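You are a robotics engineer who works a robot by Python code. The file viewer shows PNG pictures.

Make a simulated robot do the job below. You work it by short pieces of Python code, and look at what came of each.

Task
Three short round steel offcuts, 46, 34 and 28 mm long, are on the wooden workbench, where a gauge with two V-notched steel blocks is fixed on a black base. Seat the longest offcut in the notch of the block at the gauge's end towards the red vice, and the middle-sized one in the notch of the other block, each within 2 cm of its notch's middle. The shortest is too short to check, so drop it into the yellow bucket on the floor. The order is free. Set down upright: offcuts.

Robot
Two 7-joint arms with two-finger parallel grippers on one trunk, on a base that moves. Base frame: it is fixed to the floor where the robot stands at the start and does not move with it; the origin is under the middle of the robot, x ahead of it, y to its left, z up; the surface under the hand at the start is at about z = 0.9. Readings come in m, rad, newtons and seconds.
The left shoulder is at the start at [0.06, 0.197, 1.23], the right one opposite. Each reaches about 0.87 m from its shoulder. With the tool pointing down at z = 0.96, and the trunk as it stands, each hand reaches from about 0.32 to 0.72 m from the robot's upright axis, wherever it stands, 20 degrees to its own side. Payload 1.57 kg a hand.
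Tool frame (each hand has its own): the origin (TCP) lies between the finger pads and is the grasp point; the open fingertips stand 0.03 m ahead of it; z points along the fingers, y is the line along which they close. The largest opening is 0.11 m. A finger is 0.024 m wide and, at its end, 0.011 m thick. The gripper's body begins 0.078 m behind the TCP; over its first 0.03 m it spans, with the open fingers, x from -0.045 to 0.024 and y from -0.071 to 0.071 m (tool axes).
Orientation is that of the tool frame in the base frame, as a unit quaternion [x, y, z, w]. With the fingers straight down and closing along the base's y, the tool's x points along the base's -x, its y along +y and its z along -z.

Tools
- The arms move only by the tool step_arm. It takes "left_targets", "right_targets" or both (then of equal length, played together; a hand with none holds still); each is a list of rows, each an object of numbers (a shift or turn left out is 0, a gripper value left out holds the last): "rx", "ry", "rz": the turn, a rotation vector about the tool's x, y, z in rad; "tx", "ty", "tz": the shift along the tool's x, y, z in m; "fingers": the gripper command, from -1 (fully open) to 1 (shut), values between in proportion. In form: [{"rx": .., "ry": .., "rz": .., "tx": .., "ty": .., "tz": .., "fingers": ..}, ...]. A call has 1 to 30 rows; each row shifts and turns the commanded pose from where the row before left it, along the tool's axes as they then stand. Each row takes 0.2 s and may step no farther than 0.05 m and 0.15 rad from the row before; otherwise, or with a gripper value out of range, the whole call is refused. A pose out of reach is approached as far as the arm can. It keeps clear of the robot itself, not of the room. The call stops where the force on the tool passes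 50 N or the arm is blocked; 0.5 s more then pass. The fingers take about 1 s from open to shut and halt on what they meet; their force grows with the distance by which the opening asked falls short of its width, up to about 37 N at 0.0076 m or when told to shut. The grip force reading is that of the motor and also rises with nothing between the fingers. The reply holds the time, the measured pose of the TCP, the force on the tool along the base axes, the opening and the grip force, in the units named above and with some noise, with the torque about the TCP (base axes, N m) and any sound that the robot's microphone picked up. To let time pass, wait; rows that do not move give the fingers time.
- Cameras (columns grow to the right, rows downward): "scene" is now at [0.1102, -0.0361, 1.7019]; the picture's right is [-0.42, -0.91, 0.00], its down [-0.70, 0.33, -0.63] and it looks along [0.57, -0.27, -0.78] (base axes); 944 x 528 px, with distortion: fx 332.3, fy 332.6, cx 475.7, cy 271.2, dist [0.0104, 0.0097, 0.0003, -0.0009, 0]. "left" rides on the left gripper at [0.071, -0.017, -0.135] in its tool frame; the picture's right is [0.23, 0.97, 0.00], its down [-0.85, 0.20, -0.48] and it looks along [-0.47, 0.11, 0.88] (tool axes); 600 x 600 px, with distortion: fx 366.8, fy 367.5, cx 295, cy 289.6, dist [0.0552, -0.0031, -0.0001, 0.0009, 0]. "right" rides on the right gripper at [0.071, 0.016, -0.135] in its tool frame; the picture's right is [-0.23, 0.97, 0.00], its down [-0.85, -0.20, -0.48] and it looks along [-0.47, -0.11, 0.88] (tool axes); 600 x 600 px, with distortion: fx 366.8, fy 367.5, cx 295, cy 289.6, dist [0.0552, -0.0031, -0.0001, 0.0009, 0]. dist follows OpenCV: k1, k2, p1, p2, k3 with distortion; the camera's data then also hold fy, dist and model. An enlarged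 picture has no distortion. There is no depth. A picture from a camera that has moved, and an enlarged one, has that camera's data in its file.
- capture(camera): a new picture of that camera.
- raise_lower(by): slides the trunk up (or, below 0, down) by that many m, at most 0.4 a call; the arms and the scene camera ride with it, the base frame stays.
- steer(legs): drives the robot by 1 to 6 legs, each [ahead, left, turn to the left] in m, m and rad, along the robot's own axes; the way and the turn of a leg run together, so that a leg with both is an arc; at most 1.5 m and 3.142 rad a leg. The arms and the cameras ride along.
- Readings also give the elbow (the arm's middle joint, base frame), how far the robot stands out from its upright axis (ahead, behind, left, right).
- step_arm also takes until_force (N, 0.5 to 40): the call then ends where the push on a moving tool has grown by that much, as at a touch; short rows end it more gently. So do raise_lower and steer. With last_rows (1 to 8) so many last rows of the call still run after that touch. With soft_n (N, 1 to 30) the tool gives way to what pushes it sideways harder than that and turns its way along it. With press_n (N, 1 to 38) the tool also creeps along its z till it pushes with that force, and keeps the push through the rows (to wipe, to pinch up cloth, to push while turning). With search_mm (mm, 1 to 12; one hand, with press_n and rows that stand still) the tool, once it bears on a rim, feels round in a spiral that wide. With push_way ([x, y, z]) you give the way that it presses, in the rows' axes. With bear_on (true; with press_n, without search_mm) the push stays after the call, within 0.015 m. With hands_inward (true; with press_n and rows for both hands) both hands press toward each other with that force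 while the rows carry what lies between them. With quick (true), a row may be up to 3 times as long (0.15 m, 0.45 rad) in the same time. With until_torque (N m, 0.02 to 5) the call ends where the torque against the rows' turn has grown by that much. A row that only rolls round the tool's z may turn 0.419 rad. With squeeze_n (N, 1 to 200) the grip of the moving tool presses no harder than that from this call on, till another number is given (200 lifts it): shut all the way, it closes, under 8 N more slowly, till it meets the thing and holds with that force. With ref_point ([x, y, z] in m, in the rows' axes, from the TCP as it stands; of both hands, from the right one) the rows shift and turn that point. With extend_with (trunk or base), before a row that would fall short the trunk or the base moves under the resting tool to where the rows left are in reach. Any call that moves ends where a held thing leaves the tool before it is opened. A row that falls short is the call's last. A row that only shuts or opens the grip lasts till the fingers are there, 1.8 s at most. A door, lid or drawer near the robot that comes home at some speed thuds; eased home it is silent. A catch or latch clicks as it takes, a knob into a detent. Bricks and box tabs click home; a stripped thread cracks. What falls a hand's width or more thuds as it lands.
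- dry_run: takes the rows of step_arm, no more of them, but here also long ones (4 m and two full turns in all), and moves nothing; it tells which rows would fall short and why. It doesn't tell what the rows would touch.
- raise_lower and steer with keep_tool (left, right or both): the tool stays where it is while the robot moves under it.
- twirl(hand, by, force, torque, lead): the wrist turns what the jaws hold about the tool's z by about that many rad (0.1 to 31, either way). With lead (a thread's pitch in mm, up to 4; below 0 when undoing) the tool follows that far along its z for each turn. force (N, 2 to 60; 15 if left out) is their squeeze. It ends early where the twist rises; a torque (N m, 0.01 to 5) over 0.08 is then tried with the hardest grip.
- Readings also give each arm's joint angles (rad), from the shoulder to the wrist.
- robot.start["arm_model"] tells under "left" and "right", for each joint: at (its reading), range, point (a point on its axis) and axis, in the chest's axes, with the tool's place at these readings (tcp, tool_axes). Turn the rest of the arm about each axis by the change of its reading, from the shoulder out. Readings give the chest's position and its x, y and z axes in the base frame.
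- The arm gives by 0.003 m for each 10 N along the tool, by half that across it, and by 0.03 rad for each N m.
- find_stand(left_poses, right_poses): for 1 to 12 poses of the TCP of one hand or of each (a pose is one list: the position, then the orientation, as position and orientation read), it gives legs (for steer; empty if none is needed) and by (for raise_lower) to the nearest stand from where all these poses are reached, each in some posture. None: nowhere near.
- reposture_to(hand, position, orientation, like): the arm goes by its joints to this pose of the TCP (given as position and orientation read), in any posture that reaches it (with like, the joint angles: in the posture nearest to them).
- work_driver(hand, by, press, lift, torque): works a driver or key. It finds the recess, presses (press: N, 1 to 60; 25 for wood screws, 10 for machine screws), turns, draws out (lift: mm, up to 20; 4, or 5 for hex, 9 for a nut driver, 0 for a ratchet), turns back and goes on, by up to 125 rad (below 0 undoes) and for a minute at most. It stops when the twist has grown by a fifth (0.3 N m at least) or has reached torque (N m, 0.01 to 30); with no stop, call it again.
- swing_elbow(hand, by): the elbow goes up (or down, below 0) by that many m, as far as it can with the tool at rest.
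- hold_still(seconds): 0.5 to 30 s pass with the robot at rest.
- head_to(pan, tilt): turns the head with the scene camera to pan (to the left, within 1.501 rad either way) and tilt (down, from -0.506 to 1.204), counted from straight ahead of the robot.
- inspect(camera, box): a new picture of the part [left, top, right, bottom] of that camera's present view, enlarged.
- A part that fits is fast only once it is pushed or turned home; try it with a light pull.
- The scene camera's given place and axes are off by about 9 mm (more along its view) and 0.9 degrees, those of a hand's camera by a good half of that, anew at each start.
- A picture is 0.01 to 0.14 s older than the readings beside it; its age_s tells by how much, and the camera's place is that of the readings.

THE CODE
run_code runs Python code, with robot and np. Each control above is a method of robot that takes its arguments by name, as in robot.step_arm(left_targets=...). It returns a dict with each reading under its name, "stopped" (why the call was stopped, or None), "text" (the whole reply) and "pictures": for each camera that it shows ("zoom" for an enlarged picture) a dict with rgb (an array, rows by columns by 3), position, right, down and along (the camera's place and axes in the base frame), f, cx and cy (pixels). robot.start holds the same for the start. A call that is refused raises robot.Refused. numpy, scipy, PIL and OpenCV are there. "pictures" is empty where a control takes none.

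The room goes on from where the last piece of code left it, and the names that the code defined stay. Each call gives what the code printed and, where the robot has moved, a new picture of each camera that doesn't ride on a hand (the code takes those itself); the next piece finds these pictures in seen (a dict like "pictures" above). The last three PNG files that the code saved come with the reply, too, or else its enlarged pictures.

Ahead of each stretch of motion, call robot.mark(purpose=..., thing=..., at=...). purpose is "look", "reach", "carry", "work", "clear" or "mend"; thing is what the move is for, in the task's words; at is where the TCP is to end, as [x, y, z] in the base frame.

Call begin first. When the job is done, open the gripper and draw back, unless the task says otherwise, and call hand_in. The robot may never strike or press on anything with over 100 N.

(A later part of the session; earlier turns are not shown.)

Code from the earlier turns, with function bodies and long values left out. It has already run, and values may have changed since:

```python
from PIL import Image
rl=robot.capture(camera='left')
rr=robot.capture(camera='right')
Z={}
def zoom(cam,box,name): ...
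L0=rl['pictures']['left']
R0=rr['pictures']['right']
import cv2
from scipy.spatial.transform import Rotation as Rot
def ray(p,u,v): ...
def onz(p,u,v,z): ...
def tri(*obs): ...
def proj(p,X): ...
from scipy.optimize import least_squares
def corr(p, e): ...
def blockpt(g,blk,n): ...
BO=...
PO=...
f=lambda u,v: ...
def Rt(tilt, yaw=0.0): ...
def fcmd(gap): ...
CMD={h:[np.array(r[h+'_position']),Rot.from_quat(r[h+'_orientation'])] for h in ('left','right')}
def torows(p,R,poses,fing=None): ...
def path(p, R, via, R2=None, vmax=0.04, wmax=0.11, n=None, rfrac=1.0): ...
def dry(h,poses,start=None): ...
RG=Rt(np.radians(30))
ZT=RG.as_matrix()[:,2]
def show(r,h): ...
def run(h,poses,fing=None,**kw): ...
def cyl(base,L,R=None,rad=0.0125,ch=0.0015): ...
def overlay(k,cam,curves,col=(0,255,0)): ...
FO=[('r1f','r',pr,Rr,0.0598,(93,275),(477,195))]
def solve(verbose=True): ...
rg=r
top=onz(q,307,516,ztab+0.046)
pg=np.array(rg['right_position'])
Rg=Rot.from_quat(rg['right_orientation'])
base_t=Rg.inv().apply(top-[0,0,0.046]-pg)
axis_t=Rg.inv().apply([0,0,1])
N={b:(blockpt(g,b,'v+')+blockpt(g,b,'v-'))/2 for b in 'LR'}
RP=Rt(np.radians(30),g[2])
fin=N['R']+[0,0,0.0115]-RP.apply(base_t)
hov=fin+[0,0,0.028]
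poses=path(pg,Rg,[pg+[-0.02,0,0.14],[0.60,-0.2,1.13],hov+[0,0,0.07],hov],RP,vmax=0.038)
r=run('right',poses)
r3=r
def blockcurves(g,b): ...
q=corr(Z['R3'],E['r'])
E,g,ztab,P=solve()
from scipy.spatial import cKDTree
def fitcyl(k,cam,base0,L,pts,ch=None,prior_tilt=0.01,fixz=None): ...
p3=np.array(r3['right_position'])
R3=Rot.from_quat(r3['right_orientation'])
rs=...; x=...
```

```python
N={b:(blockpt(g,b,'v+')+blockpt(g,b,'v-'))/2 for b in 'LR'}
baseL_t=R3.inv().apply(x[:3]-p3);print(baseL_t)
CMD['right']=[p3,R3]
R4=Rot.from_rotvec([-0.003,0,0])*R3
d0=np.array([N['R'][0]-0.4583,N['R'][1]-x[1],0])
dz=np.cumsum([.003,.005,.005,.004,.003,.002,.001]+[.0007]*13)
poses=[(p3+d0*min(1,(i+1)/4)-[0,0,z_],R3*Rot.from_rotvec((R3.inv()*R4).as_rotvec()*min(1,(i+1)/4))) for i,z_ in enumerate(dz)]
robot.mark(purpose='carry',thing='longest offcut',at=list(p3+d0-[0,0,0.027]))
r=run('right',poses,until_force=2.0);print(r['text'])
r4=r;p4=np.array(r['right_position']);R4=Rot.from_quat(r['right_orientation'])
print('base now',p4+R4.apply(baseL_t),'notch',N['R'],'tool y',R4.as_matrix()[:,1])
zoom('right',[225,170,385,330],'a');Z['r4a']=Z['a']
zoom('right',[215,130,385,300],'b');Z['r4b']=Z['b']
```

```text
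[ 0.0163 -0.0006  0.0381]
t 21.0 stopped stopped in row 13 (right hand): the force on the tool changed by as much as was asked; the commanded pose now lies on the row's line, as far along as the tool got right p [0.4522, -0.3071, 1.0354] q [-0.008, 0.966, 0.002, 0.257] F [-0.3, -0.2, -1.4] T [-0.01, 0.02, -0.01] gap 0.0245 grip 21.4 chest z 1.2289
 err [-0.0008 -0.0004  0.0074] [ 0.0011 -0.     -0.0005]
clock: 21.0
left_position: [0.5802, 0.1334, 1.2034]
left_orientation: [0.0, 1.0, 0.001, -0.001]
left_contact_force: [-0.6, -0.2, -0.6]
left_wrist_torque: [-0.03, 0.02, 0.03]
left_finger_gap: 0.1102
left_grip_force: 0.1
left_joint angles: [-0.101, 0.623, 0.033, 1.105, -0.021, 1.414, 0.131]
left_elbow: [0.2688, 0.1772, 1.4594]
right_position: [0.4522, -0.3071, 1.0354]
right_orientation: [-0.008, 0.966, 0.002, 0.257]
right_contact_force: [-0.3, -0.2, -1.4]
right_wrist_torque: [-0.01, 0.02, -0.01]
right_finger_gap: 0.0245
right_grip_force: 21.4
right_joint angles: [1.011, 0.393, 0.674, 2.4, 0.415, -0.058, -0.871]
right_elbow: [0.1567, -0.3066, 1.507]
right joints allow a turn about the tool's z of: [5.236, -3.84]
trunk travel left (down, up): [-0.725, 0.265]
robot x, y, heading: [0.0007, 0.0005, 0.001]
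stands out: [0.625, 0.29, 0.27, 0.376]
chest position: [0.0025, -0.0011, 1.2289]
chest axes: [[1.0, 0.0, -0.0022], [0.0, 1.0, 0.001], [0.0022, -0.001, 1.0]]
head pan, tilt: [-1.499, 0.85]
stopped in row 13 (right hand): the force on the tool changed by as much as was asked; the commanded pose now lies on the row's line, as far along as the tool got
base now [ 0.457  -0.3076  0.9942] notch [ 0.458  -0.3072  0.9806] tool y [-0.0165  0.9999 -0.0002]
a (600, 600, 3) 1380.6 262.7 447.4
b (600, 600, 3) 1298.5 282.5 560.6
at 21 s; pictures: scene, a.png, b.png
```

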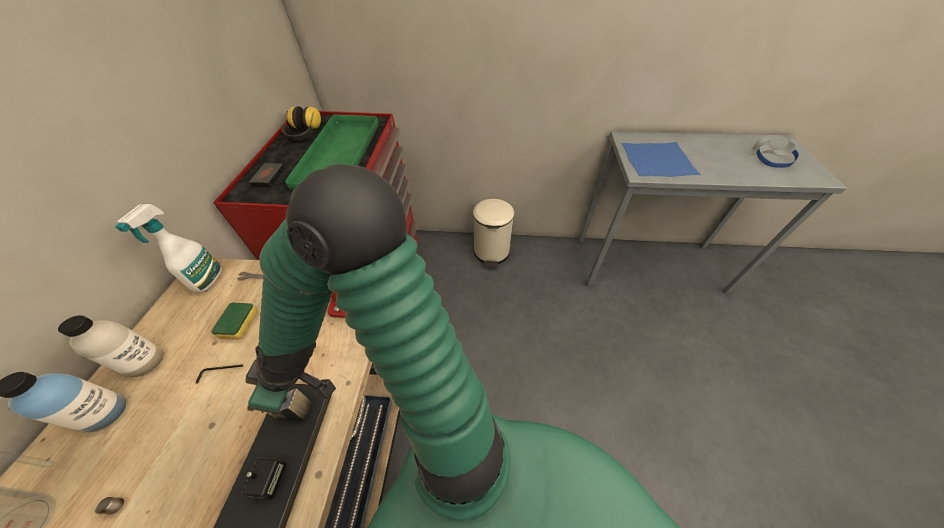

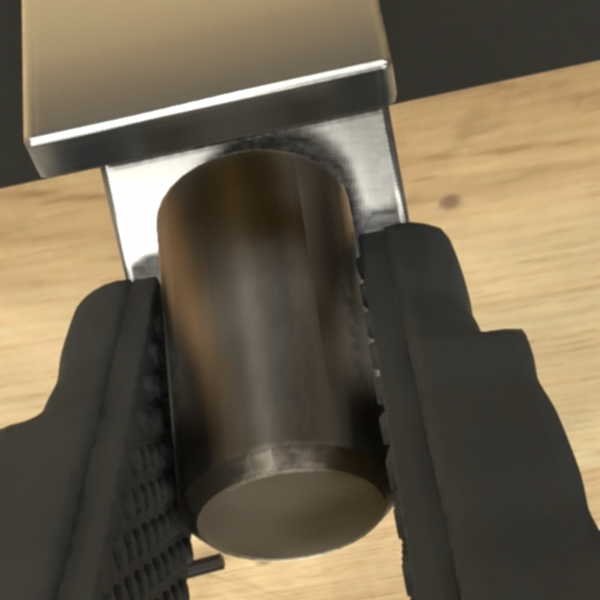

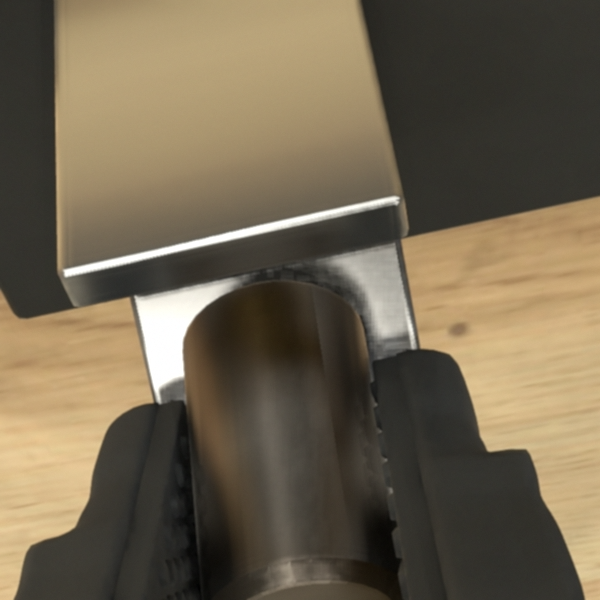

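```python
CMD['right']=[p4,R4]
d=np.array([0.0010,0,-0.0018])
poses=[(p4+d*k,R4) for k in (0.35,0.7,1,1,1,1,1)]
r=run('right',poses);print(r['right_mean force'])
p5=np.array(r['right_position']);R5=Rot.from_quat(r['right_orientation'])
print('base now',p5+R5.apply(baseL_t),'notch',N['R'],'tool y',R5.as_matrix()[:,1])
zoom('right',[225,170,385,330],'a');Z['r5a']=Z['a']
```

```text
t 22.5 stopped None right p [0.4519, -0.307, 1.0351] q [-0.008, 0.966, 0.002, 0.257] F [-2.6, -0.1, 1.7] T [-0.01, 0.08, 0.03] gap 0.0245 grip 22.2 chest z 1.2288
 err [-0.0013  0.0001  0.0015] [0. 0. 0.]
[-2.61, -0.36, 1.52]
base now [ 0.4567 -0.3075  0.9939] notch [ 0.458  -0.3072  0.9806] tool y [-0.0165  0.9999 -0.0002]
a (600, 600, 3) 1380.6 262.7 447.4
at 23 s; pictures: scene, a.png
```

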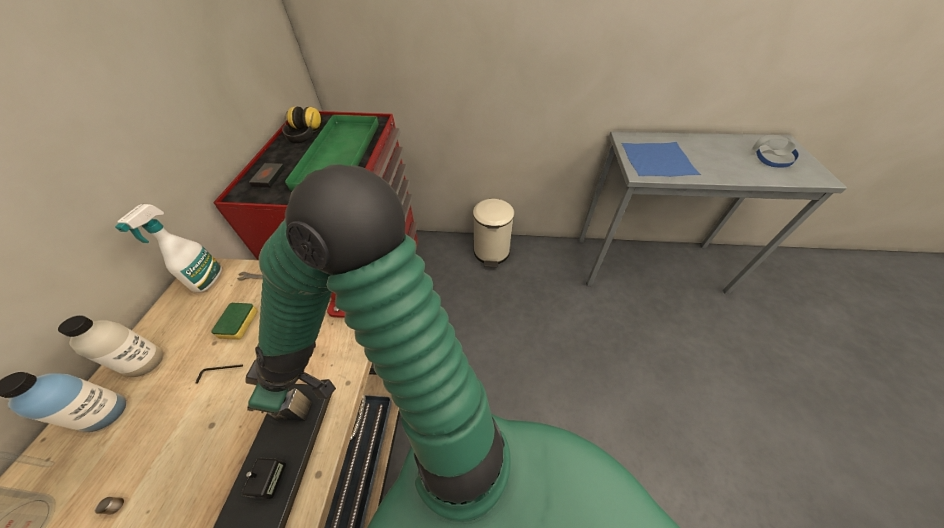

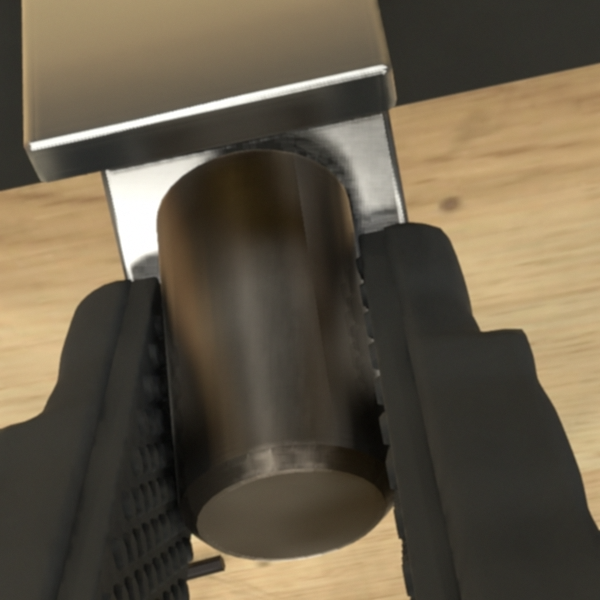

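```python
pc=CMD['right'][0];tgt=p5+np.array([-0.0012,0,-0.0022])
poses=[(pc+(tgt-pc)*k,R4) for k in (0.35,0.7,1,1,1,1,1)]
r=run('right',poses);print(r['right_mean force'])
p6=np.array(r['right_position']);R6=Rot.from_quat(r['right_orientation'])
print('base now',p6+R6.apply(baseL_t),'notch',N['R'],'tool y',R6.as_matrix()[:,1])
zoom('right',[225,170,385,330],'a');Z['r6a']=Z['a']
```

```text
t 24.0 stopped None right p [0.4517, -0.3069, 1.035] q [-0.009, 0.966, 0.0, 0.26] F [1.1, -0.2, 3.7] T [-0.03, -0.04, -0.01] gap 0.0245 grip 21.4 chest z 1.2289
 err [0.001  0.0001 0.0021] [-0.0043 -0.0058  0.0009]
[0.68, -0.43, 3.97]
base now [ 0.4567 -0.3076  0.9939] notch [ 0.458  -0.3072  0.9806] tool y [-0.0174  0.9998 -0.0047]
a (600, 600, 3) 1380.6 262.7 447.4
at 24 s; pictures: scene, a.png
```

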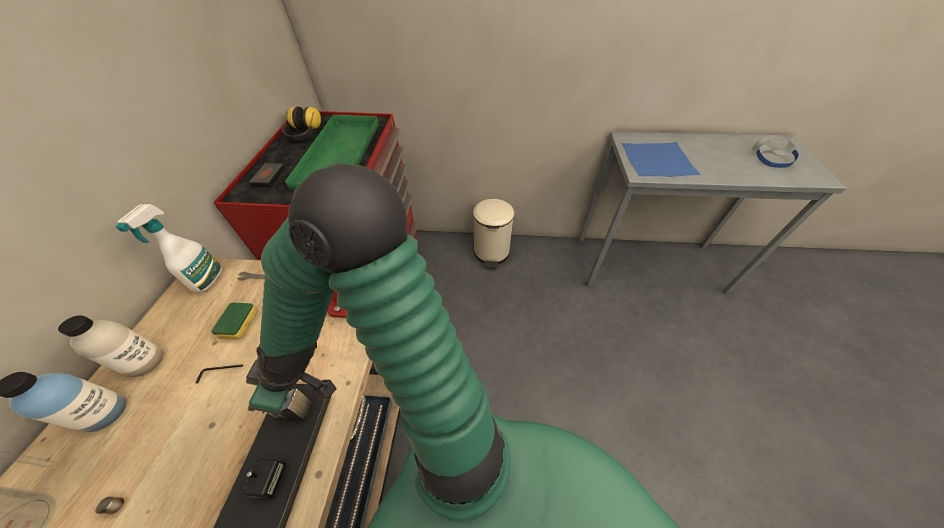

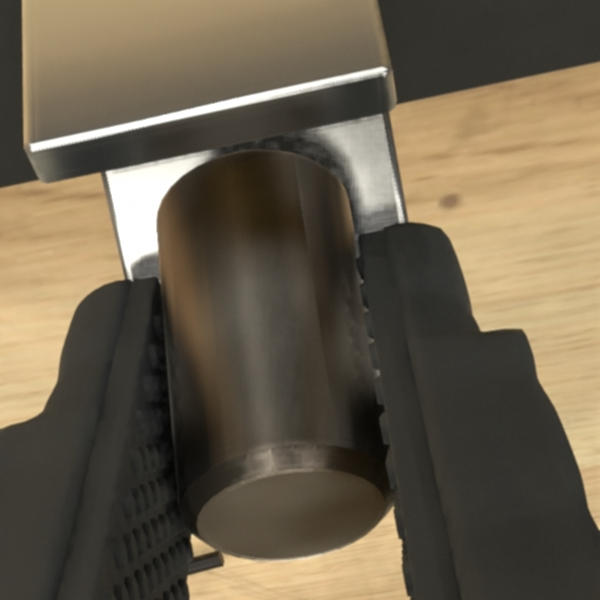

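```python
pc=CMD['right'][0];tgt=p6+np.array([-0.0003,0,-0.0008])
poses=[(pc+(tgt-pc)*k,R4) for k in (0.5,1,1,1,1)]
r=run('right',poses);print(r['right_mean force'])
def toolR(pic,hand):
    # the tool's axes from the camera's (finer than the quaternion's three digits)
    p0,r0=(R0,rr) if hand=='right' else (L0,rl)
    M=lambda p:Rot.from_matrix(np.stack([p['right'],p['down'],p['along']],1))
    return M(pic)*(M(p0).inv()*Rot.from_quat(r0[hand+'_orientation']))
zoom('right',[225,170,385,330],'a');Z['r7a']=Z['a']
ty=toolR(Z['r7a'],'right').as_matrix()[:,1];print('tool y',ty,Rot.from_quat(r['right_orientation']).as_matrix()[:,1])
if abs(ty[2])<0.004:
    robot.mark(purpose='clear',thing='longest offcut',at=list(p6))
    r=run('right',[tuple(CMD['right'])]*5,fcmd(0.030));print(r['right_mean force'])
    zoom('right',[225,170,385,330],'b');Z['r8a']=Z['b']
```

```text
t 25.1 stopped None right p [0.4518, -0.3069, 1.035] q [-0.008, 0.966, 0.001, 0.26] F [2.5, -1.1, 2.3] T [-0.02, -0.06, 0.04] gap 0.0245 grip 21.9 chest z 1.2292
 err [0.0004 0.     0.0008] [-0.0019 -0.0058 -0.0005]
[1.52, -0.65, 2.63]
a (600, 600, 3) 1380.6 262.7 447.4
Traceback (most recent call last):
  File "code25", line 11, in <module>
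    ty=toolR(Z['r7a'],'right').as_matrix()[:,1];print('tool y',ty,Rot.from_quat(r['right_orientation']).as_matrix()[:,1])
       ~~~~~^^^^^^^^^^^^^^^^^^
  File "code25", line 9, in toolR
    return M(pic)*(M(p0).inv()*Rot.from_quat(r0[hand+'_orientation']))
                                             ~~^^^^^^^^^^^^^^^^^^^^^
KeyError: 'right_orientation'
at 25 s; pictures: scene, a.png
```

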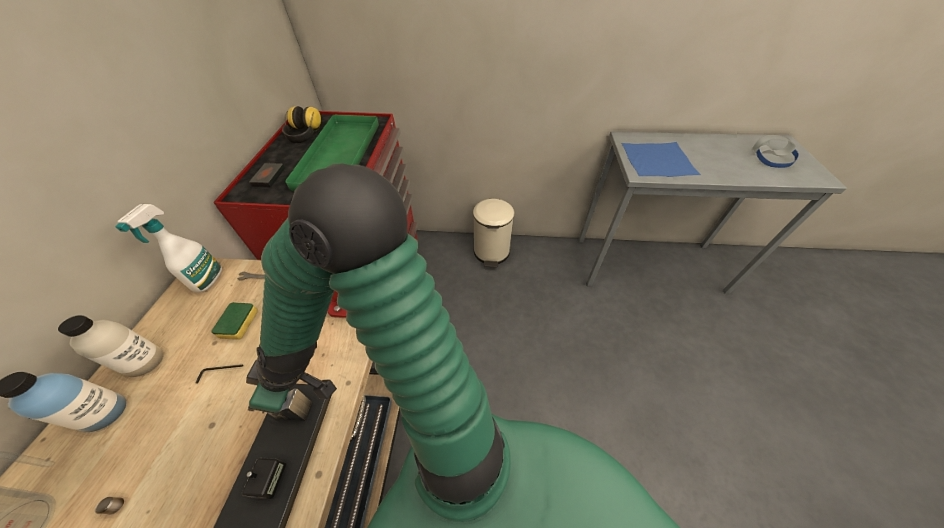

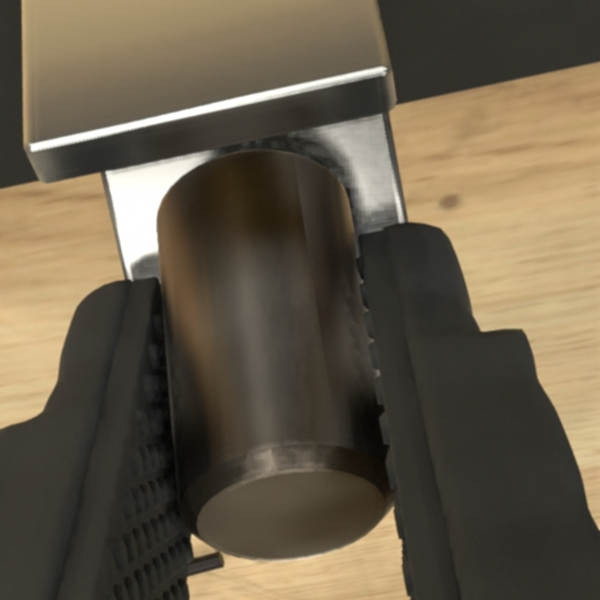

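```python
robot.mark(purpose='clear',thing='longest offcut',at=list(p6))
r=run('right',[tuple(CMD['right'])]*6,fcmd(0.031));print(r['right_mean force'])
zoom('right',[225,170,385,330],'b');Z['r8a']=Z['b']
```

```text
t 27.1 stopped None right p [0.4518, -0.3068, 1.0352] q [-0.008, 0.965, 0.003, 0.261] F [0.8, -0.3, -0.2] T [-0.01, 0.0, -0.01] gap 0.0316 grip 0.0 chest z 1.2291
 err [0.0004 0.0001 0.001 ] [ 0.002  -0.0082  0.0005]
[0.23, 0.03, -0.46]
b (600, 600, 3) 1380.6 262.7 447.4
at 27 s; pictures: scene, b.png
```

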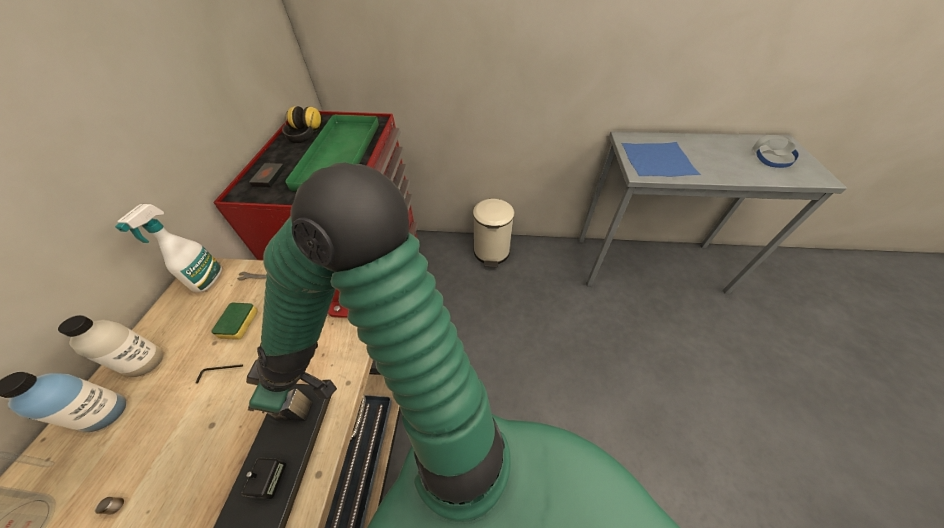

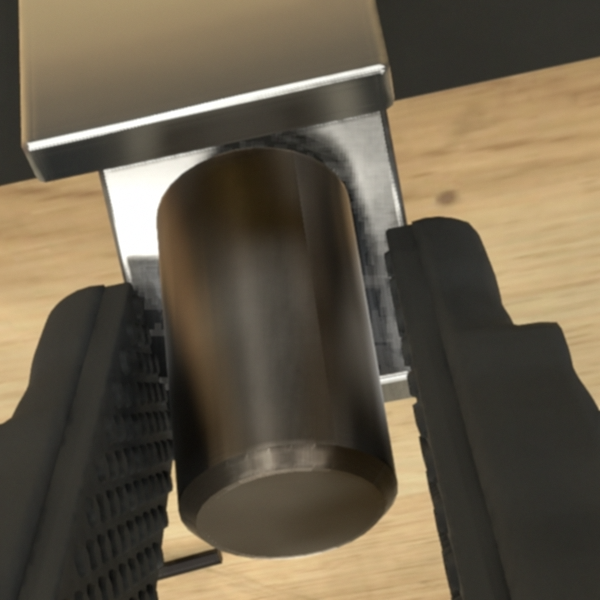

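```python
robot.mark(purpose='look',thing='longest offcut',at=list(p6))
r=robot.head_to(pan=-0.2,tilt=0.95);print(r['clock'])
zoom('right',[225,170,385,330],'b');Z['r9a']=Z['b']
def shift(k1,k2,box):
    a=cv2.cvtColor(Z[k1]['rgb'],cv2.COLOR_RGB2GRAY).astype(np.float32);b=cv2.cvtColor(Z[k2]['rgb'],cv2.COLOR_RGB2GRAY).astype(np.float32)
    l,t,r_,bt=box;m=cv2.matchTemplate(b[max(t-25,0):bt+25,max(l-25,0):r_+25],a[t:bt,l:r_],cv2.TM_CCOEFF_NORMED);_,v,_,(x_,y_)=cv2.minMaxLoc(m)
    sx=(m[y_,x_-1]-m[y_,x_+1])/(2*(m[y_,x_-1]-2*m[y_,x_]+m[y_,x_+1]));sy=(m[y_-1,x_]-m[y_+1,x_])/(2*(m[y_-1,x_]-2*m[y_,x_]+m[y_+1,x_]))
    return round(float(x_+sx-min(25,l)),2),round(float(y_+sy-min(25,t)),2),round(v,3)
print('top',shift('r8a','r9a',(200,430,405,570)),'block',shift('r8a','r9a',(300,40,420,130)))
```

```text
29.0
b (600, 600, 3) 1380.6 262.7 447.4
top (-0.36, 0.02, 0.999) block (-0.43, -0.06, 0.997)
at 29 s; pictures: scene, b.png
```

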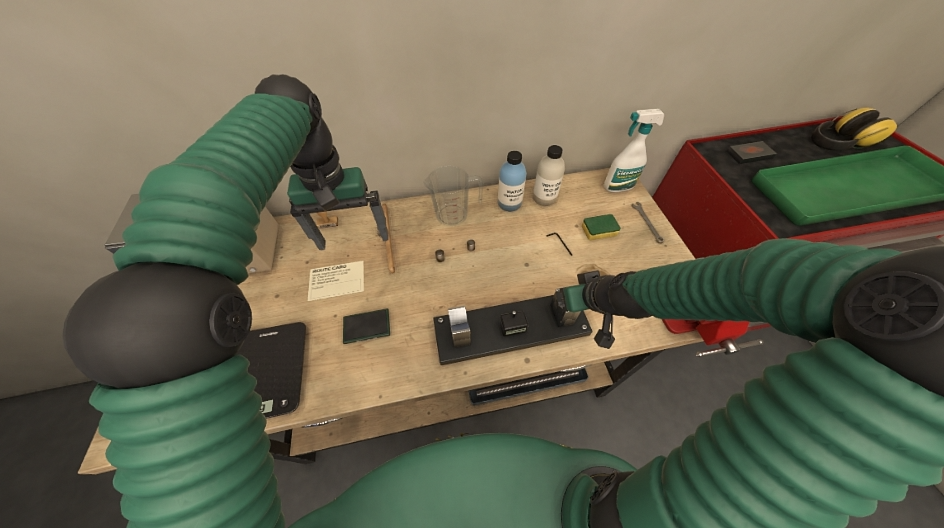

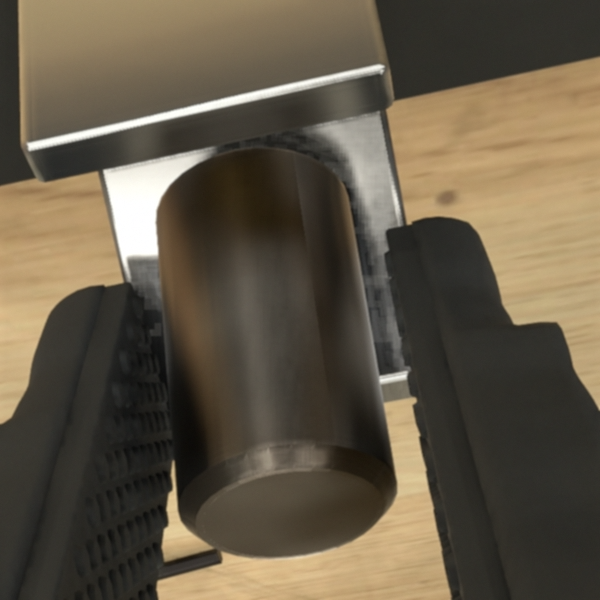

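```python
p,R=CMD['right']
up=p+np.array([-0.005,0,0.075])
poses=[(p,R)]+path(p,R,[p+[0,0,0.03],up],R,n=5)
robot.mark(purpose='clear',thing='longest offcut',at=list(up))
r=run('right',poses,[fcmd(0.06)]*len(poses))
Z['R9']=robot.capture(camera='right')['pictures']['right'];Image.fromarray(Z['R9']['rgb']).save('a.png')
G=np.array([P['short'][0]-0.006,P['short'][1],0.936])
p,R=CMD['right']
poses=path(p,R,[p+[0.06,0.03,0.06],G-0.20*ZT+[0.03,0,0],G-0.12*ZT,G],RG,vmax=0.04)
print(np.array([p_ for p_,_ in poses]))
robot.mark(purpose='reach',thing='shortest offcut',at=list(G))
r=run('right',poses)
Z['R10']=robot.capture(camera='right')['pictures']['right'];Image.fromarray(Z['R10']['rgb']).save('b.png')
```

```text
t 31.2 stopped None right p [0.4461, -0.3059, 1.1079] q [-0.01, 0.965, 0.001, 0.261] F [-0.6, -0.8, -0.2] T [-0.04, 0.01, -0.03] gap 0.0604 grip 0.0 chest z 1.2291
 err [-0.0003  0.001  -0.0013] [-0.0029 -0.0083  0.0034]
[[ 0.4493 -0.3054  1.112 ]
 [ 0.4581 -0.3001  1.1185]
 [ 0.4726 -0.2901  1.1257]
 [ 0.4918 -0.2752  1.1305]
 [ 0.5145 -0.2563  1.1316]
 [ 0.5394 -0.2347  1.1284]
 [ 0.5656 -0.2115  1.1205]
 [ 0.592  -0.1882  1.1079]
 [ 0.6177 -0.1665  1.0902]
 [ 0.6414 -0.1482  1.0679]
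 [ 0.6622 -0.1351  1.0418]
 [ 0.6796 -0.1275  1.0146]
 [ 0.6938 -0.124   0.9889]
 [ 0.7055 -0.1229  0.9671]
 [ 0.7146 -0.1227  0.9504]
 [ 0.7206 -0.1226  0.9397]
 [ 0.7227 -0.1226  0.936 ]]
t 35.0 stopped None right p [0.7227, -0.1224, 0.9369] q [-0.005, 0.965, -0.001, 0.261] F [0.9, -0.6, 0.0] T [-0.02, 0.02, 0.0] gap 0.0604 grip 0.0 chest z 1.2285
 err [-0.      0.0002  0.0009] [-0.0045 -0.0047  0.0091]
at 35 s; pictures: scene, a.png, b.png
```

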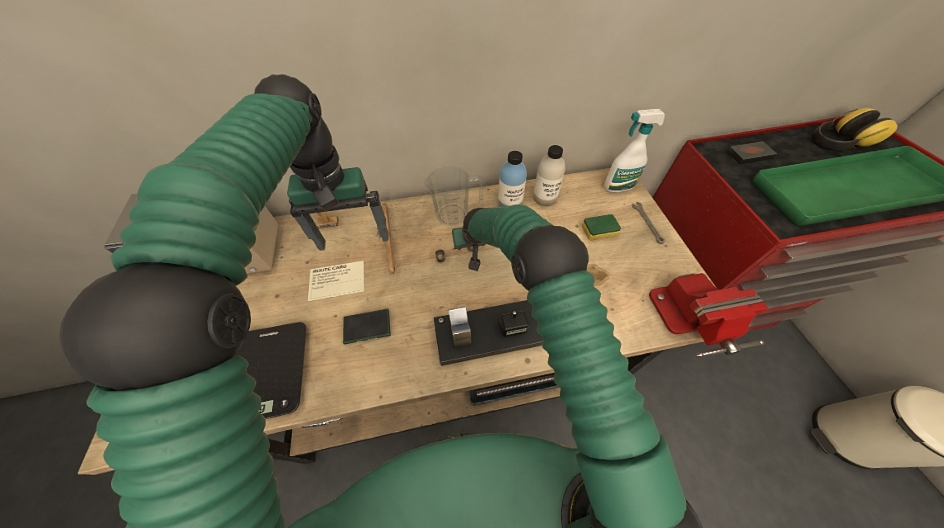

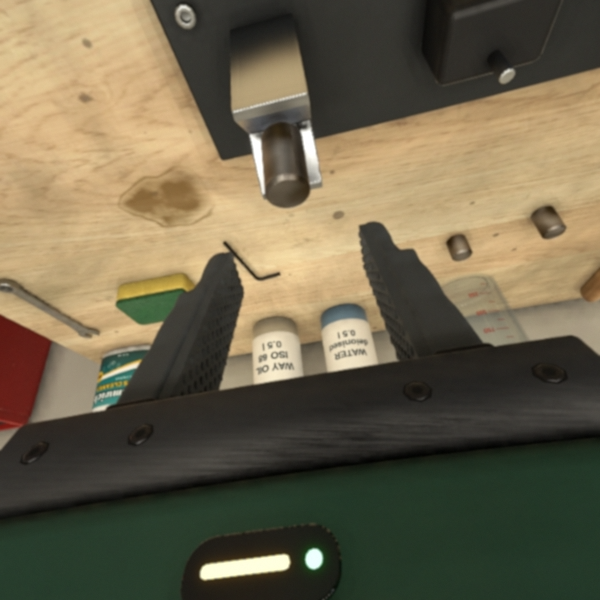

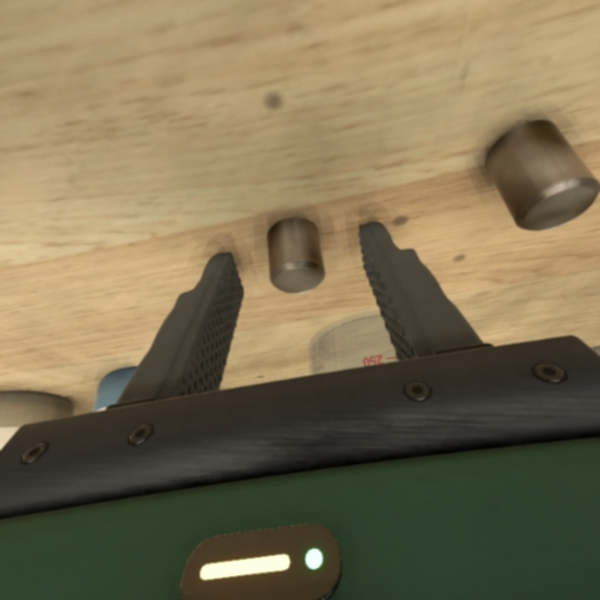

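```python
r=run('right',[tuple(CMD['right'])],[1.0],squeeze_n=25)
if 0.02<r['right_finger_gap']<0.028:
    p,R=CMD['right'];car=np.array([0.50,-0.30,1.18])
    poses=path(p,R,[p+[-0.02,0,0.12],[0.62,-0.2,1.16],car],RG,vmax=0.042)
    robot.mark(purpose='carry',thing='shortest offcut',at=list(car))
    r=run('right',poses)
Z['R11']=robot.capture(camera='right')['pictures']['right'];Image.fromarray(Z['R11']['rgb']).save('a.png')
print(r['left_position'],r['left_orientation'])
```

```text
t 37.6 stopped None right p [0.7222, -0.1227, 0.9367] q [-0.002, 0.966, -0.002, 0.259] F [0.1, 0.7, 0.7] T [-0.02, 0.0, 0.0] gap 0.0242 grip 21.0 chest z 1.2285
 err [-0.0005 -0.0001  0.0007] [-0.0049 -0.0003  0.0028]
t 41.0 stopped None right p [0.4998, -0.2996, 1.1792] q [-0.004, 0.966, -0.001, 0.26] F [0.1, -0.8, -0.3] T [0.01, 0.01, 0.01] gap 0.0242 grip 21.5 chest z 1.228
 err [-0.0002  0.0004 -0.0008] [-0.004  -0.0022  0.0072]
[0.5815, 0.1329, 1.2026] [0.0, 1.0, 0.001, -0.001]
at 41 s; pictures: scene, a.png
```

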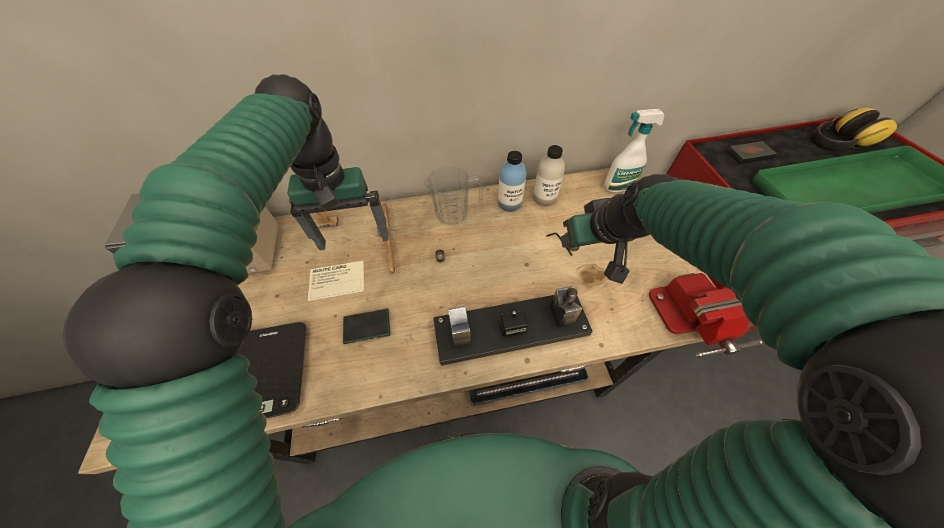

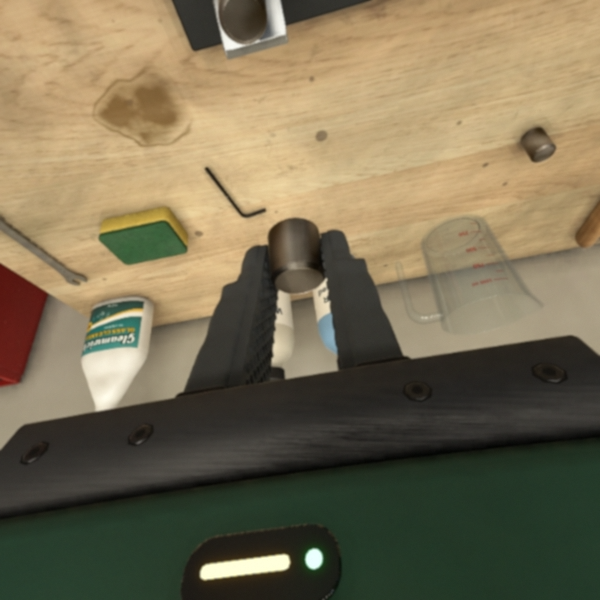

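```python
zoom('scene',[540,275,600,330],'c');Z['sLong1']=Z['c']
CMD['left']=[np.array(r['left_position']),Rot.from_quat(r['left_orientation'])]
G=np.array([P['mid'][0]-0.006,P['mid'][1],0.937])
p,R=CMD['left']
poses=path(p,R,[[0.60,0.02,1.16],G-0.18*ZT,G-0.10*ZT,G],RG,vmax=0.038,rfrac=0.7)
print(np.array([p_ for p_,_ in poses]));dry('left',poses)
robot.mark(purpose='reach',thing='middle-sized offcut',at=list(G))
r=run('left',poses,list(np.interp(np.arange(len(poses)),[0,len(poses)*0.6],[-1,fcmd(0.06)])))
rl1=r
Z['L1']=robot.capture(camera='left')['pictures']['left'];Image.fromarray(Z['L1']['rgb']).save('a.png')
zoom('left',[210,190,390,330],'b');Z['l1a']=Z['b']
```

```text
c (523, 944, 3) 3162.7 -425.0 -36.1
[[ 0.5822  0.1286  1.201 ]
 [ 0.5842  0.1168  1.1961]
 [ 0.5872  0.0987  1.1878]
 [ 0.5913  0.0763  1.1756]
 [ 0.5967  0.0516  1.1588]
 [ 0.6037  0.0271  1.1369]
 [ 0.6129  0.0058  1.1101]
 [ 0.6248 -0.01    1.0798]
 [ 0.6387 -0.0197  1.0487]
 [ 0.6535 -0.0247  1.0189]
 [ 0.6678 -0.0268  0.9922]
 [ 0.6805 -0.0275  0.9697]
 [ 0.6905 -0.0277  0.9523]
 [ 0.6969 -0.0277  0.941 ]
 [ 0.6993 -0.0277  0.937 ]]
every row is in reach
t 44.5 stopped None left p [0.6975, -0.0264, 0.9385] q [0.001, 0.967, 0.001, 0.257] F [-0.5, 0.2, -0.4] T [0.0, 0.04, 0.0] gap 0.0604 grip 0.1 chest z 1.2284
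 err [-0.0018  0.0013  0.0015] [ 0.0024  0.0041 -0.0014]
b (600, 600, 3) 1227.4 283.6 398.2
at 45 s; pictures: scene, c.png, a.png, b.png
```

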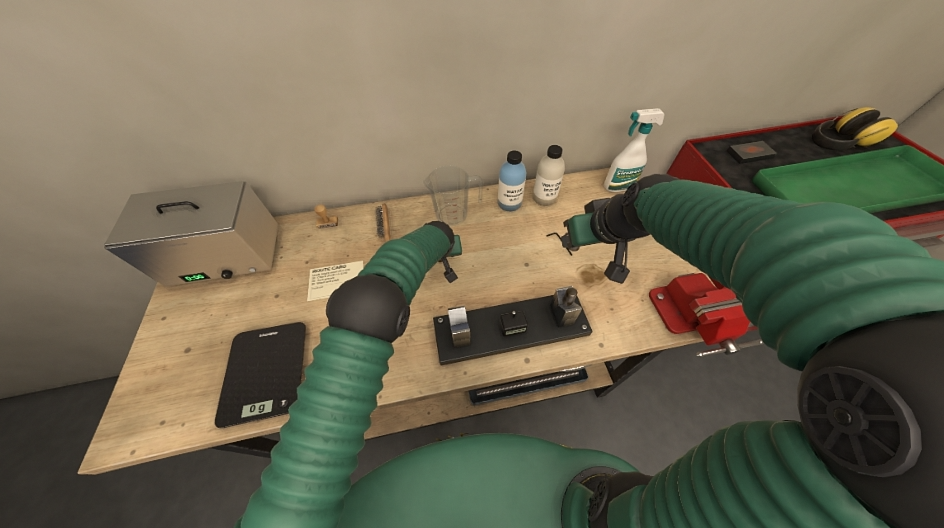

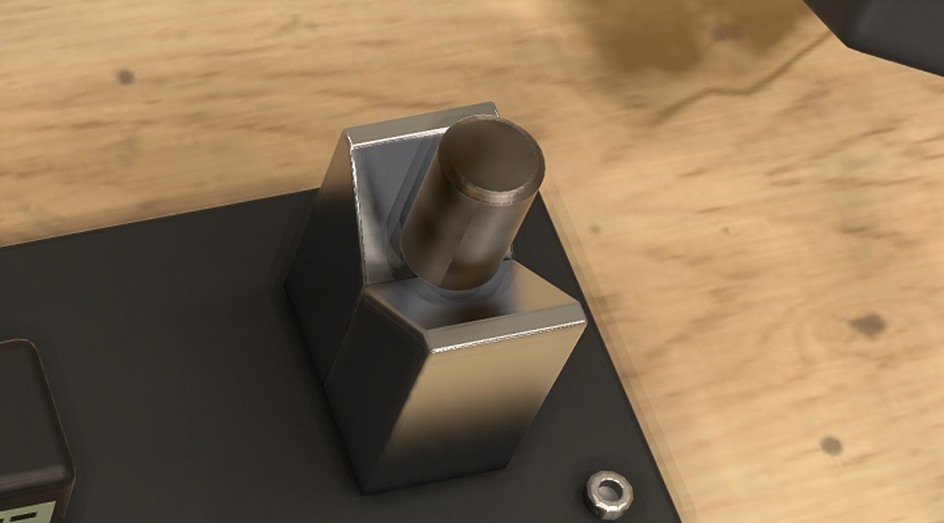

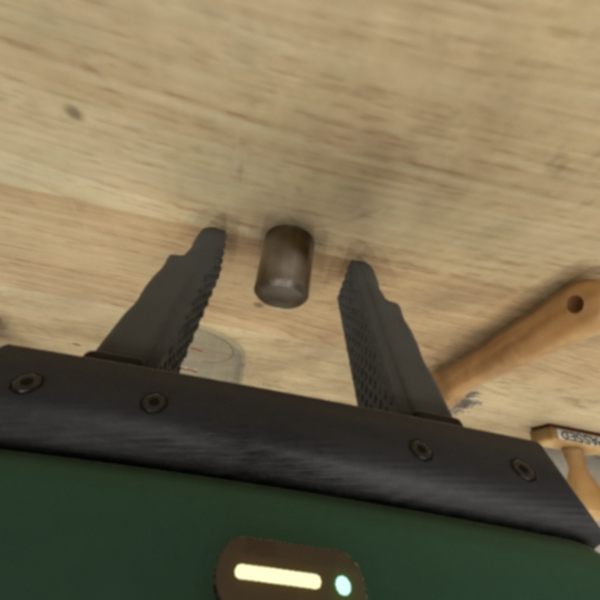

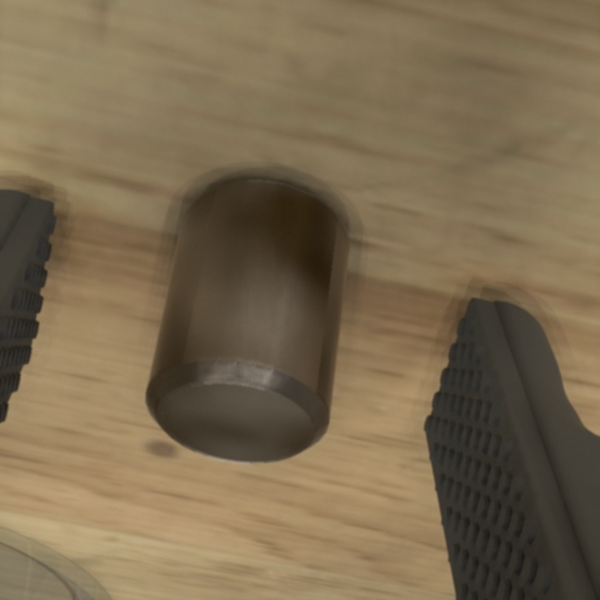

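```python
PO['mid'][1].append(('l1a','l',236,422,3));PO['K1'][1].append(('l1a','l',162,449,3));PO['K3'][1].append(('L1','l',73,112,1.5))
FO.append(('l1a','l',np.array(rl1['left_position']),Rot.from_quat(rl1['left_orientation']),0.0604,(54,203),(472,298)))
E,g,ztab,P=solve()
r=run('left',[tuple(CMD['left'])],[1.0],squeeze_n=25)
zoom('left',[210,190,390,330],'b');Z['l2a']=Z['b']
pgl=np.array(r['left_position']);Rgl=Rot.from_quat(r['left_orientation'])
baseM=P['mid']-[0,0,0.034];baseM[1]=pgl[1]
baseM_t=Rgl.inv().apply(baseM-pgl);print('base in tool',baseM_t)
N={b:(blockpt(g,b,'v+')+blockpt(g,b,'v-'))/2 for b in 'LR'}
# where the long one came to rest, in the same terms (its place on the bench carried along by the hand)
bl=P['long']-[0,0,0.046];restR=p6+R6.apply(Rg.inv().apply(bl-pg));bias=restR-N['R'];bias[1]=0;print('rest offset from the V',bias)
RP=Rt(np.radians(30),g[2]);finM=N['L']+bias-RP.apply(baseM_t);hov=finM+[0,0,0.026];print(finM)
if 0.02<r['left_finger_gap']<0.028:
    p,R=CMD['left']
    poses=path(p,R,[p+[-0.01,0,0.13],[0.58,-0.04,1.13],hov+[0,0,0.07],hov],RP,vmax=0.038)
    print(np.array([p_ for p_,_ in poses]));dry('left',poses)
    robot.mark(purpose='carry',thing='middle-sized offcut',at=list(finM))
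    r=run('left',poses);rl3=r
    Z['L3']=robot.capture(camera='left')['pictures']['left'];Image.fromarray(Z['L3']['rgb']).save('a.png')
    zoom('left',[210,40,380,210],'b');Z['l3a']=Z['b']
    zoom('left',[215,170,365,320],'c');Z['l3b']=Z['c']
```

```text
cost 45.22552651687441
[('sL', 2.8), ('rL', 3.4), ('sR', 2.1), ('rR', 3.4), ('s2R', 1.8), ('r3a', 2.9), ('r3b', 3.2), ('K1', 'r1a', array([2.8, 4. ])), ('K1', 'l1a', array([-2.3, -4.1])), ('K2', 'r1a', array([2.2, 4.5])), ('mid', 'r1c', array([2.6, 5.3])), ('mid', 'l1a', array([-2.4, -4.1])), ('r1f', array([-1.6, -0.2, -2.3,  0.3])), ('l1a', array([ 0.9,  1.8,  2. , -0.5]))]
{'s': array([ 0.0067, -0.0073,  0.0167, -0.0292, -0.0115, -0.0078]), 'l': array([ 0.0048, -0.0044, -0.0012, -0.0053, -0.0014, -0.0038]), 'r': array([-0.0021, -0.0025,  0.0019, -0.0025,  0.0005, -0.0125])}
g [ 0.4561 -0.1766  0.0151  0.2606  0.0391  0.0317  0.0055  1.0064  0.9813
  0.9237] 
sd [0.0005 0.0002 0.0012 0.0004 0.0002 0.0001 0.0002 0.0006 0.0007 0.0007]
table 0.8992032915949734 0.0008742708469633081 finger [0.0114 0.0008 0.0309]
long [ 0.7795 -0.0663  0.9451] [0.001  0.0004 0.001 ]
mid [ 0.7045 -0.0274  0.9334] [0.0006 0.0003 0.0009]
short [ 0.728  -0.1219  0.9269] [0.0006 0.0004 0.0009]
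notches [array([ 0.4541, -0.0463,  0.9813]), array([ 0.4581, -0.3068,  0.9813])]
t 47.1 stopped None left p [0.6967, -0.0257, 0.9399] q [0.0, 0.966, 0.002, 0.259] F [-0.1, -0.3, -0.9] T [0.01, 0.01, -0.02] gap 0.0244 grip 20.8 chest z 1.2283
 err [-0.0026  0.002   0.0029] [ 0.0039 -0.0003  0.001 ]
b (600, 600, 3) 1227.4 283.6 398.2
base in tool [ 0.0135 -0.0002  0.039 ]
rest offset from the V [-0.003   0.      0.0121]
[ 0.4433 -0.0462  1.0338]
[[ 0.6988 -0.0277  0.9417]
 [ 0.6971 -0.0278  0.955 ]
 [ 0.6926 -0.0281  0.9752]
 [ 0.6836 -0.0289  1.0002]
 [ 0.6683 -0.0302  1.0274]
 [ 0.6459 -0.0322  1.0536]
 [ 0.6173 -0.0346  1.0762]
 [ 0.5844 -0.0372  1.0932]
 [ 0.5495 -0.0397  1.1038]
 [ 0.5153 -0.0421  1.1075]
 [ 0.4843 -0.044   1.1039]
 [ 0.4603 -0.0454  1.093 ]
 [ 0.4471 -0.0461  1.0774]
 [ 0.4435 -0.0462  1.0646]
 [ 0.4433 -0.0462  1.0598]]
every row is in reach
t 51.1 stopped None left p [0.4426, -0.0438, 1.062] q [-0.008, 0.966, 0.003, 0.259] F [-0.4, -0.6, -1.4] T [-0.01, 0.0, -0.02] gap 0.0244 grip 21.7 chest z 1.2287
 err [-0.0007  0.0024  0.0022] [ 0.0017 -0.0003  0.0019]
b (600, 600, 3) 1301.6 300.2 871.7
c (600, 600, 3) 1471.3 320.1 476.9
at 51 s; pictures: scene, a.png, b.png, c.png
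```

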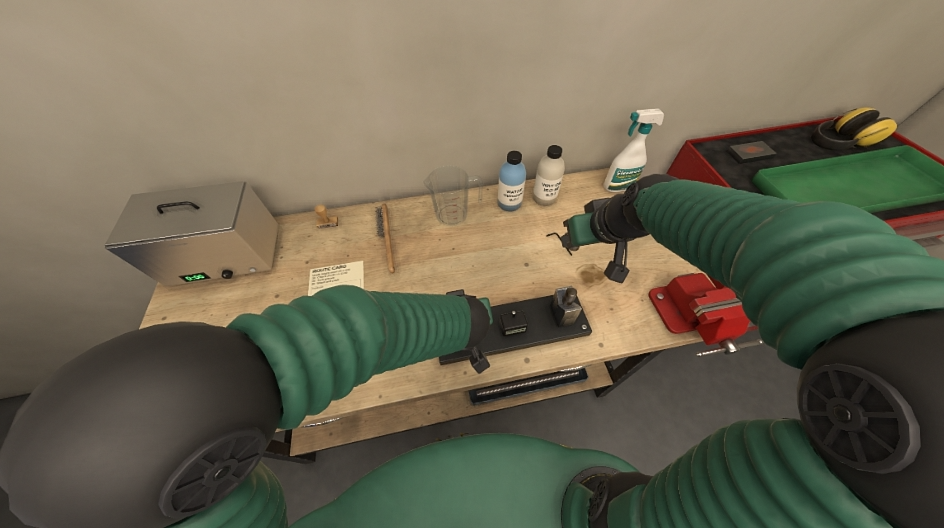

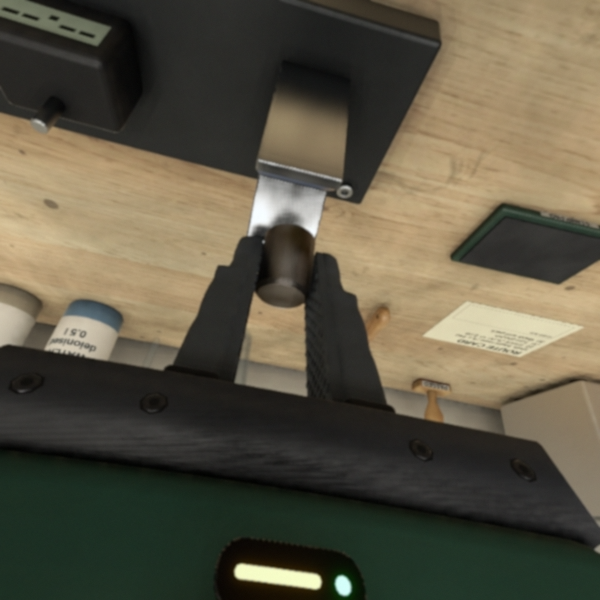

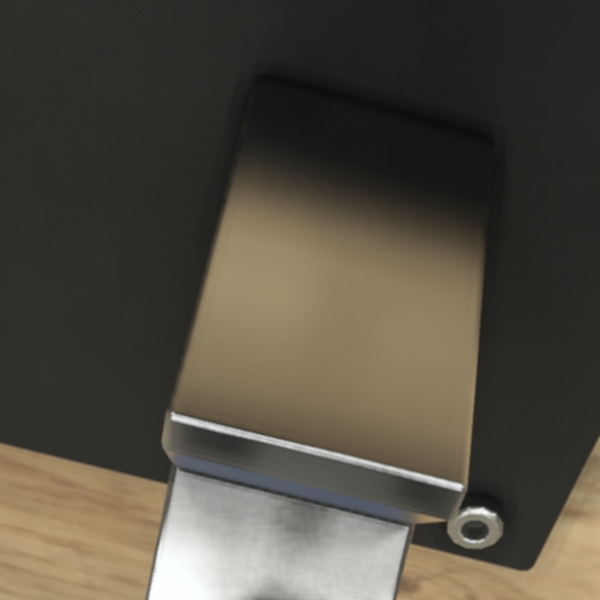

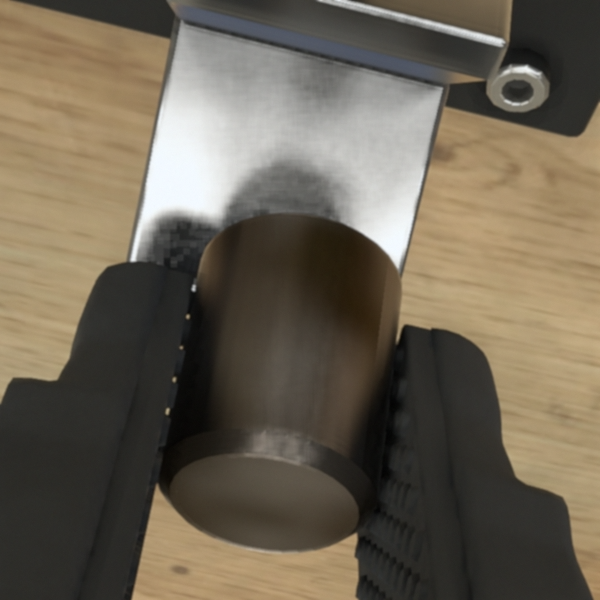

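```python
BO.append(('l3a','l','L',{'b-':(259,73),'b+':(496,141),'nt-':(169,411),'nt+':(465,486),'ni-':(163,447),'ni+':(456,519)}))
BO.append(('l3b','l','L',{'v-':(177,18),'v+':(449,87)}))
E,g,ztab,P=solve()
N={b:(blockpt(g,b,'v+')+blockpt(g,b,'v-'))/2 for b in 'LR'}
q3=np.array(rl3['left_position']);Q3=Rot.from_quat(rl3['left_orientation'])
print('expected',q3+Q3.apply(Rgl.inv().apply(np.r_[P['mid'][0],pgl[1],P['mid'][2]-0.034]-pgl)))
xm,rs=fitcyl('l3b','l',q3+Q3.apply(baseM_t),0.034,{1:[(200,262),(220,232),(255,216),(290,213),(330,220),(370,241),(395,268)],2:[(175,450),(210,432),(260,427),(310,437),(350,462)],3:[(169,490),(190,465),(240,455),(300,465),(345,492),(358,520),(330,543),(280,550),(230,541),(190,520)]})
xl,_=fitcyl('r3c','r',p3+R3.apply(base_t),0.046,{1:[(148,160),(160,125),(195,93),(240,73),(275,70),(320,77),(360,97),(383,135)],2:[(230,447),(290,430),(330,429),(390,440)],3:[(197,530),(230,488),(290,467),(330,464),(390,474),(425,505),(400,553),(340,571),(290,573),(240,565)]})
print('long rest, by outline',p6+R6.apply(R3.inv().apply(xl[:3]-p3))-N['R'],'by bench place',p6+R6.apply(Rg.inv().apply(P['long']-[0,0,.046]-pg))-N['R'])
Image.fromarray(np.hstack([overlay('l3b','l',rs),overlay('l3a','l',blockcurves(g,'L'))])).save('a.png')
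```

```text
cost 63.771765896563835
[('sL', 4.3), ('rL', 3.4), ('sR', 3.4), ('rR', 3.2), ('s2R', 2.3), ('r3a', 3.5), ('r3b', 3.5), ('l3a', 5.9), ('l3b', 3.4), ('K1', 'r1a', array([1.8, 3.7])), ('K2', 'r1a', array([1.6, 4.3])), ('r1f', array([-2.4, -1.3, -3.6, -0.8])), ('l1a', array([2.5, 2.4, 3.6, 2.2]))]
{'s': array([ 0.0051, -0.0067,  0.0165, -0.0285, -0.0106, -0.0087]), 'l': array([ 0.0045, -0.0046, -0.0011, -0.0043, -0.0004, -0.0085]), 'r': array([-0.0022, -0.0026,  0.0015, -0.0032,  0.0024, -0.012 ])}
g [ 0.4566 -0.1758  0.0149  0.2615  0.0394  0.0317  0.0056  1.0059  0.9809
  0.923 ] 
sd [0.0005 0.0002 0.0009 0.0003 0.0002 0.0001 0.0002 0.0006 0.0006 0.0007]
table 0.899387641495564 0.0008422235698738821 finger [0.0113 0.0009 0.0317]
long [ 0.7793 -0.0661  0.9453] [0.001  0.0004 0.001 ]
mid [ 0.7043 -0.0273  0.9335] [0.0006 0.0003 0.0009]
short [ 0.7278 -0.1217  0.927 ] [0.0006 0.0004 0.0009]
notches [array([ 0.4546, -0.0451,  0.9809]), array([ 0.4585, -0.3066,  0.9809])]
expected [ 0.4502 -0.0438  1.0216]
fit [ 0.4494 -0.0422  1.0245 -0.003   0.0074  0.002 ] sd [0.0006 0.0002 0.0005 0.005  0.0056 0.0001] cost 7.451931537311819
fit [ 0.4576 -0.3086  1.0202  0.0093 -0.0028  0.0021] sd [0.0004 0.0001 0.0003 0.0033 0.0043 0.0001] cost 13.22648787046592
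long rest, by outline [-0.0022 -0.0004  0.0142] by bench place [-0.0036  0.0005  0.0127]
at 51 s; pictures: a.png
```

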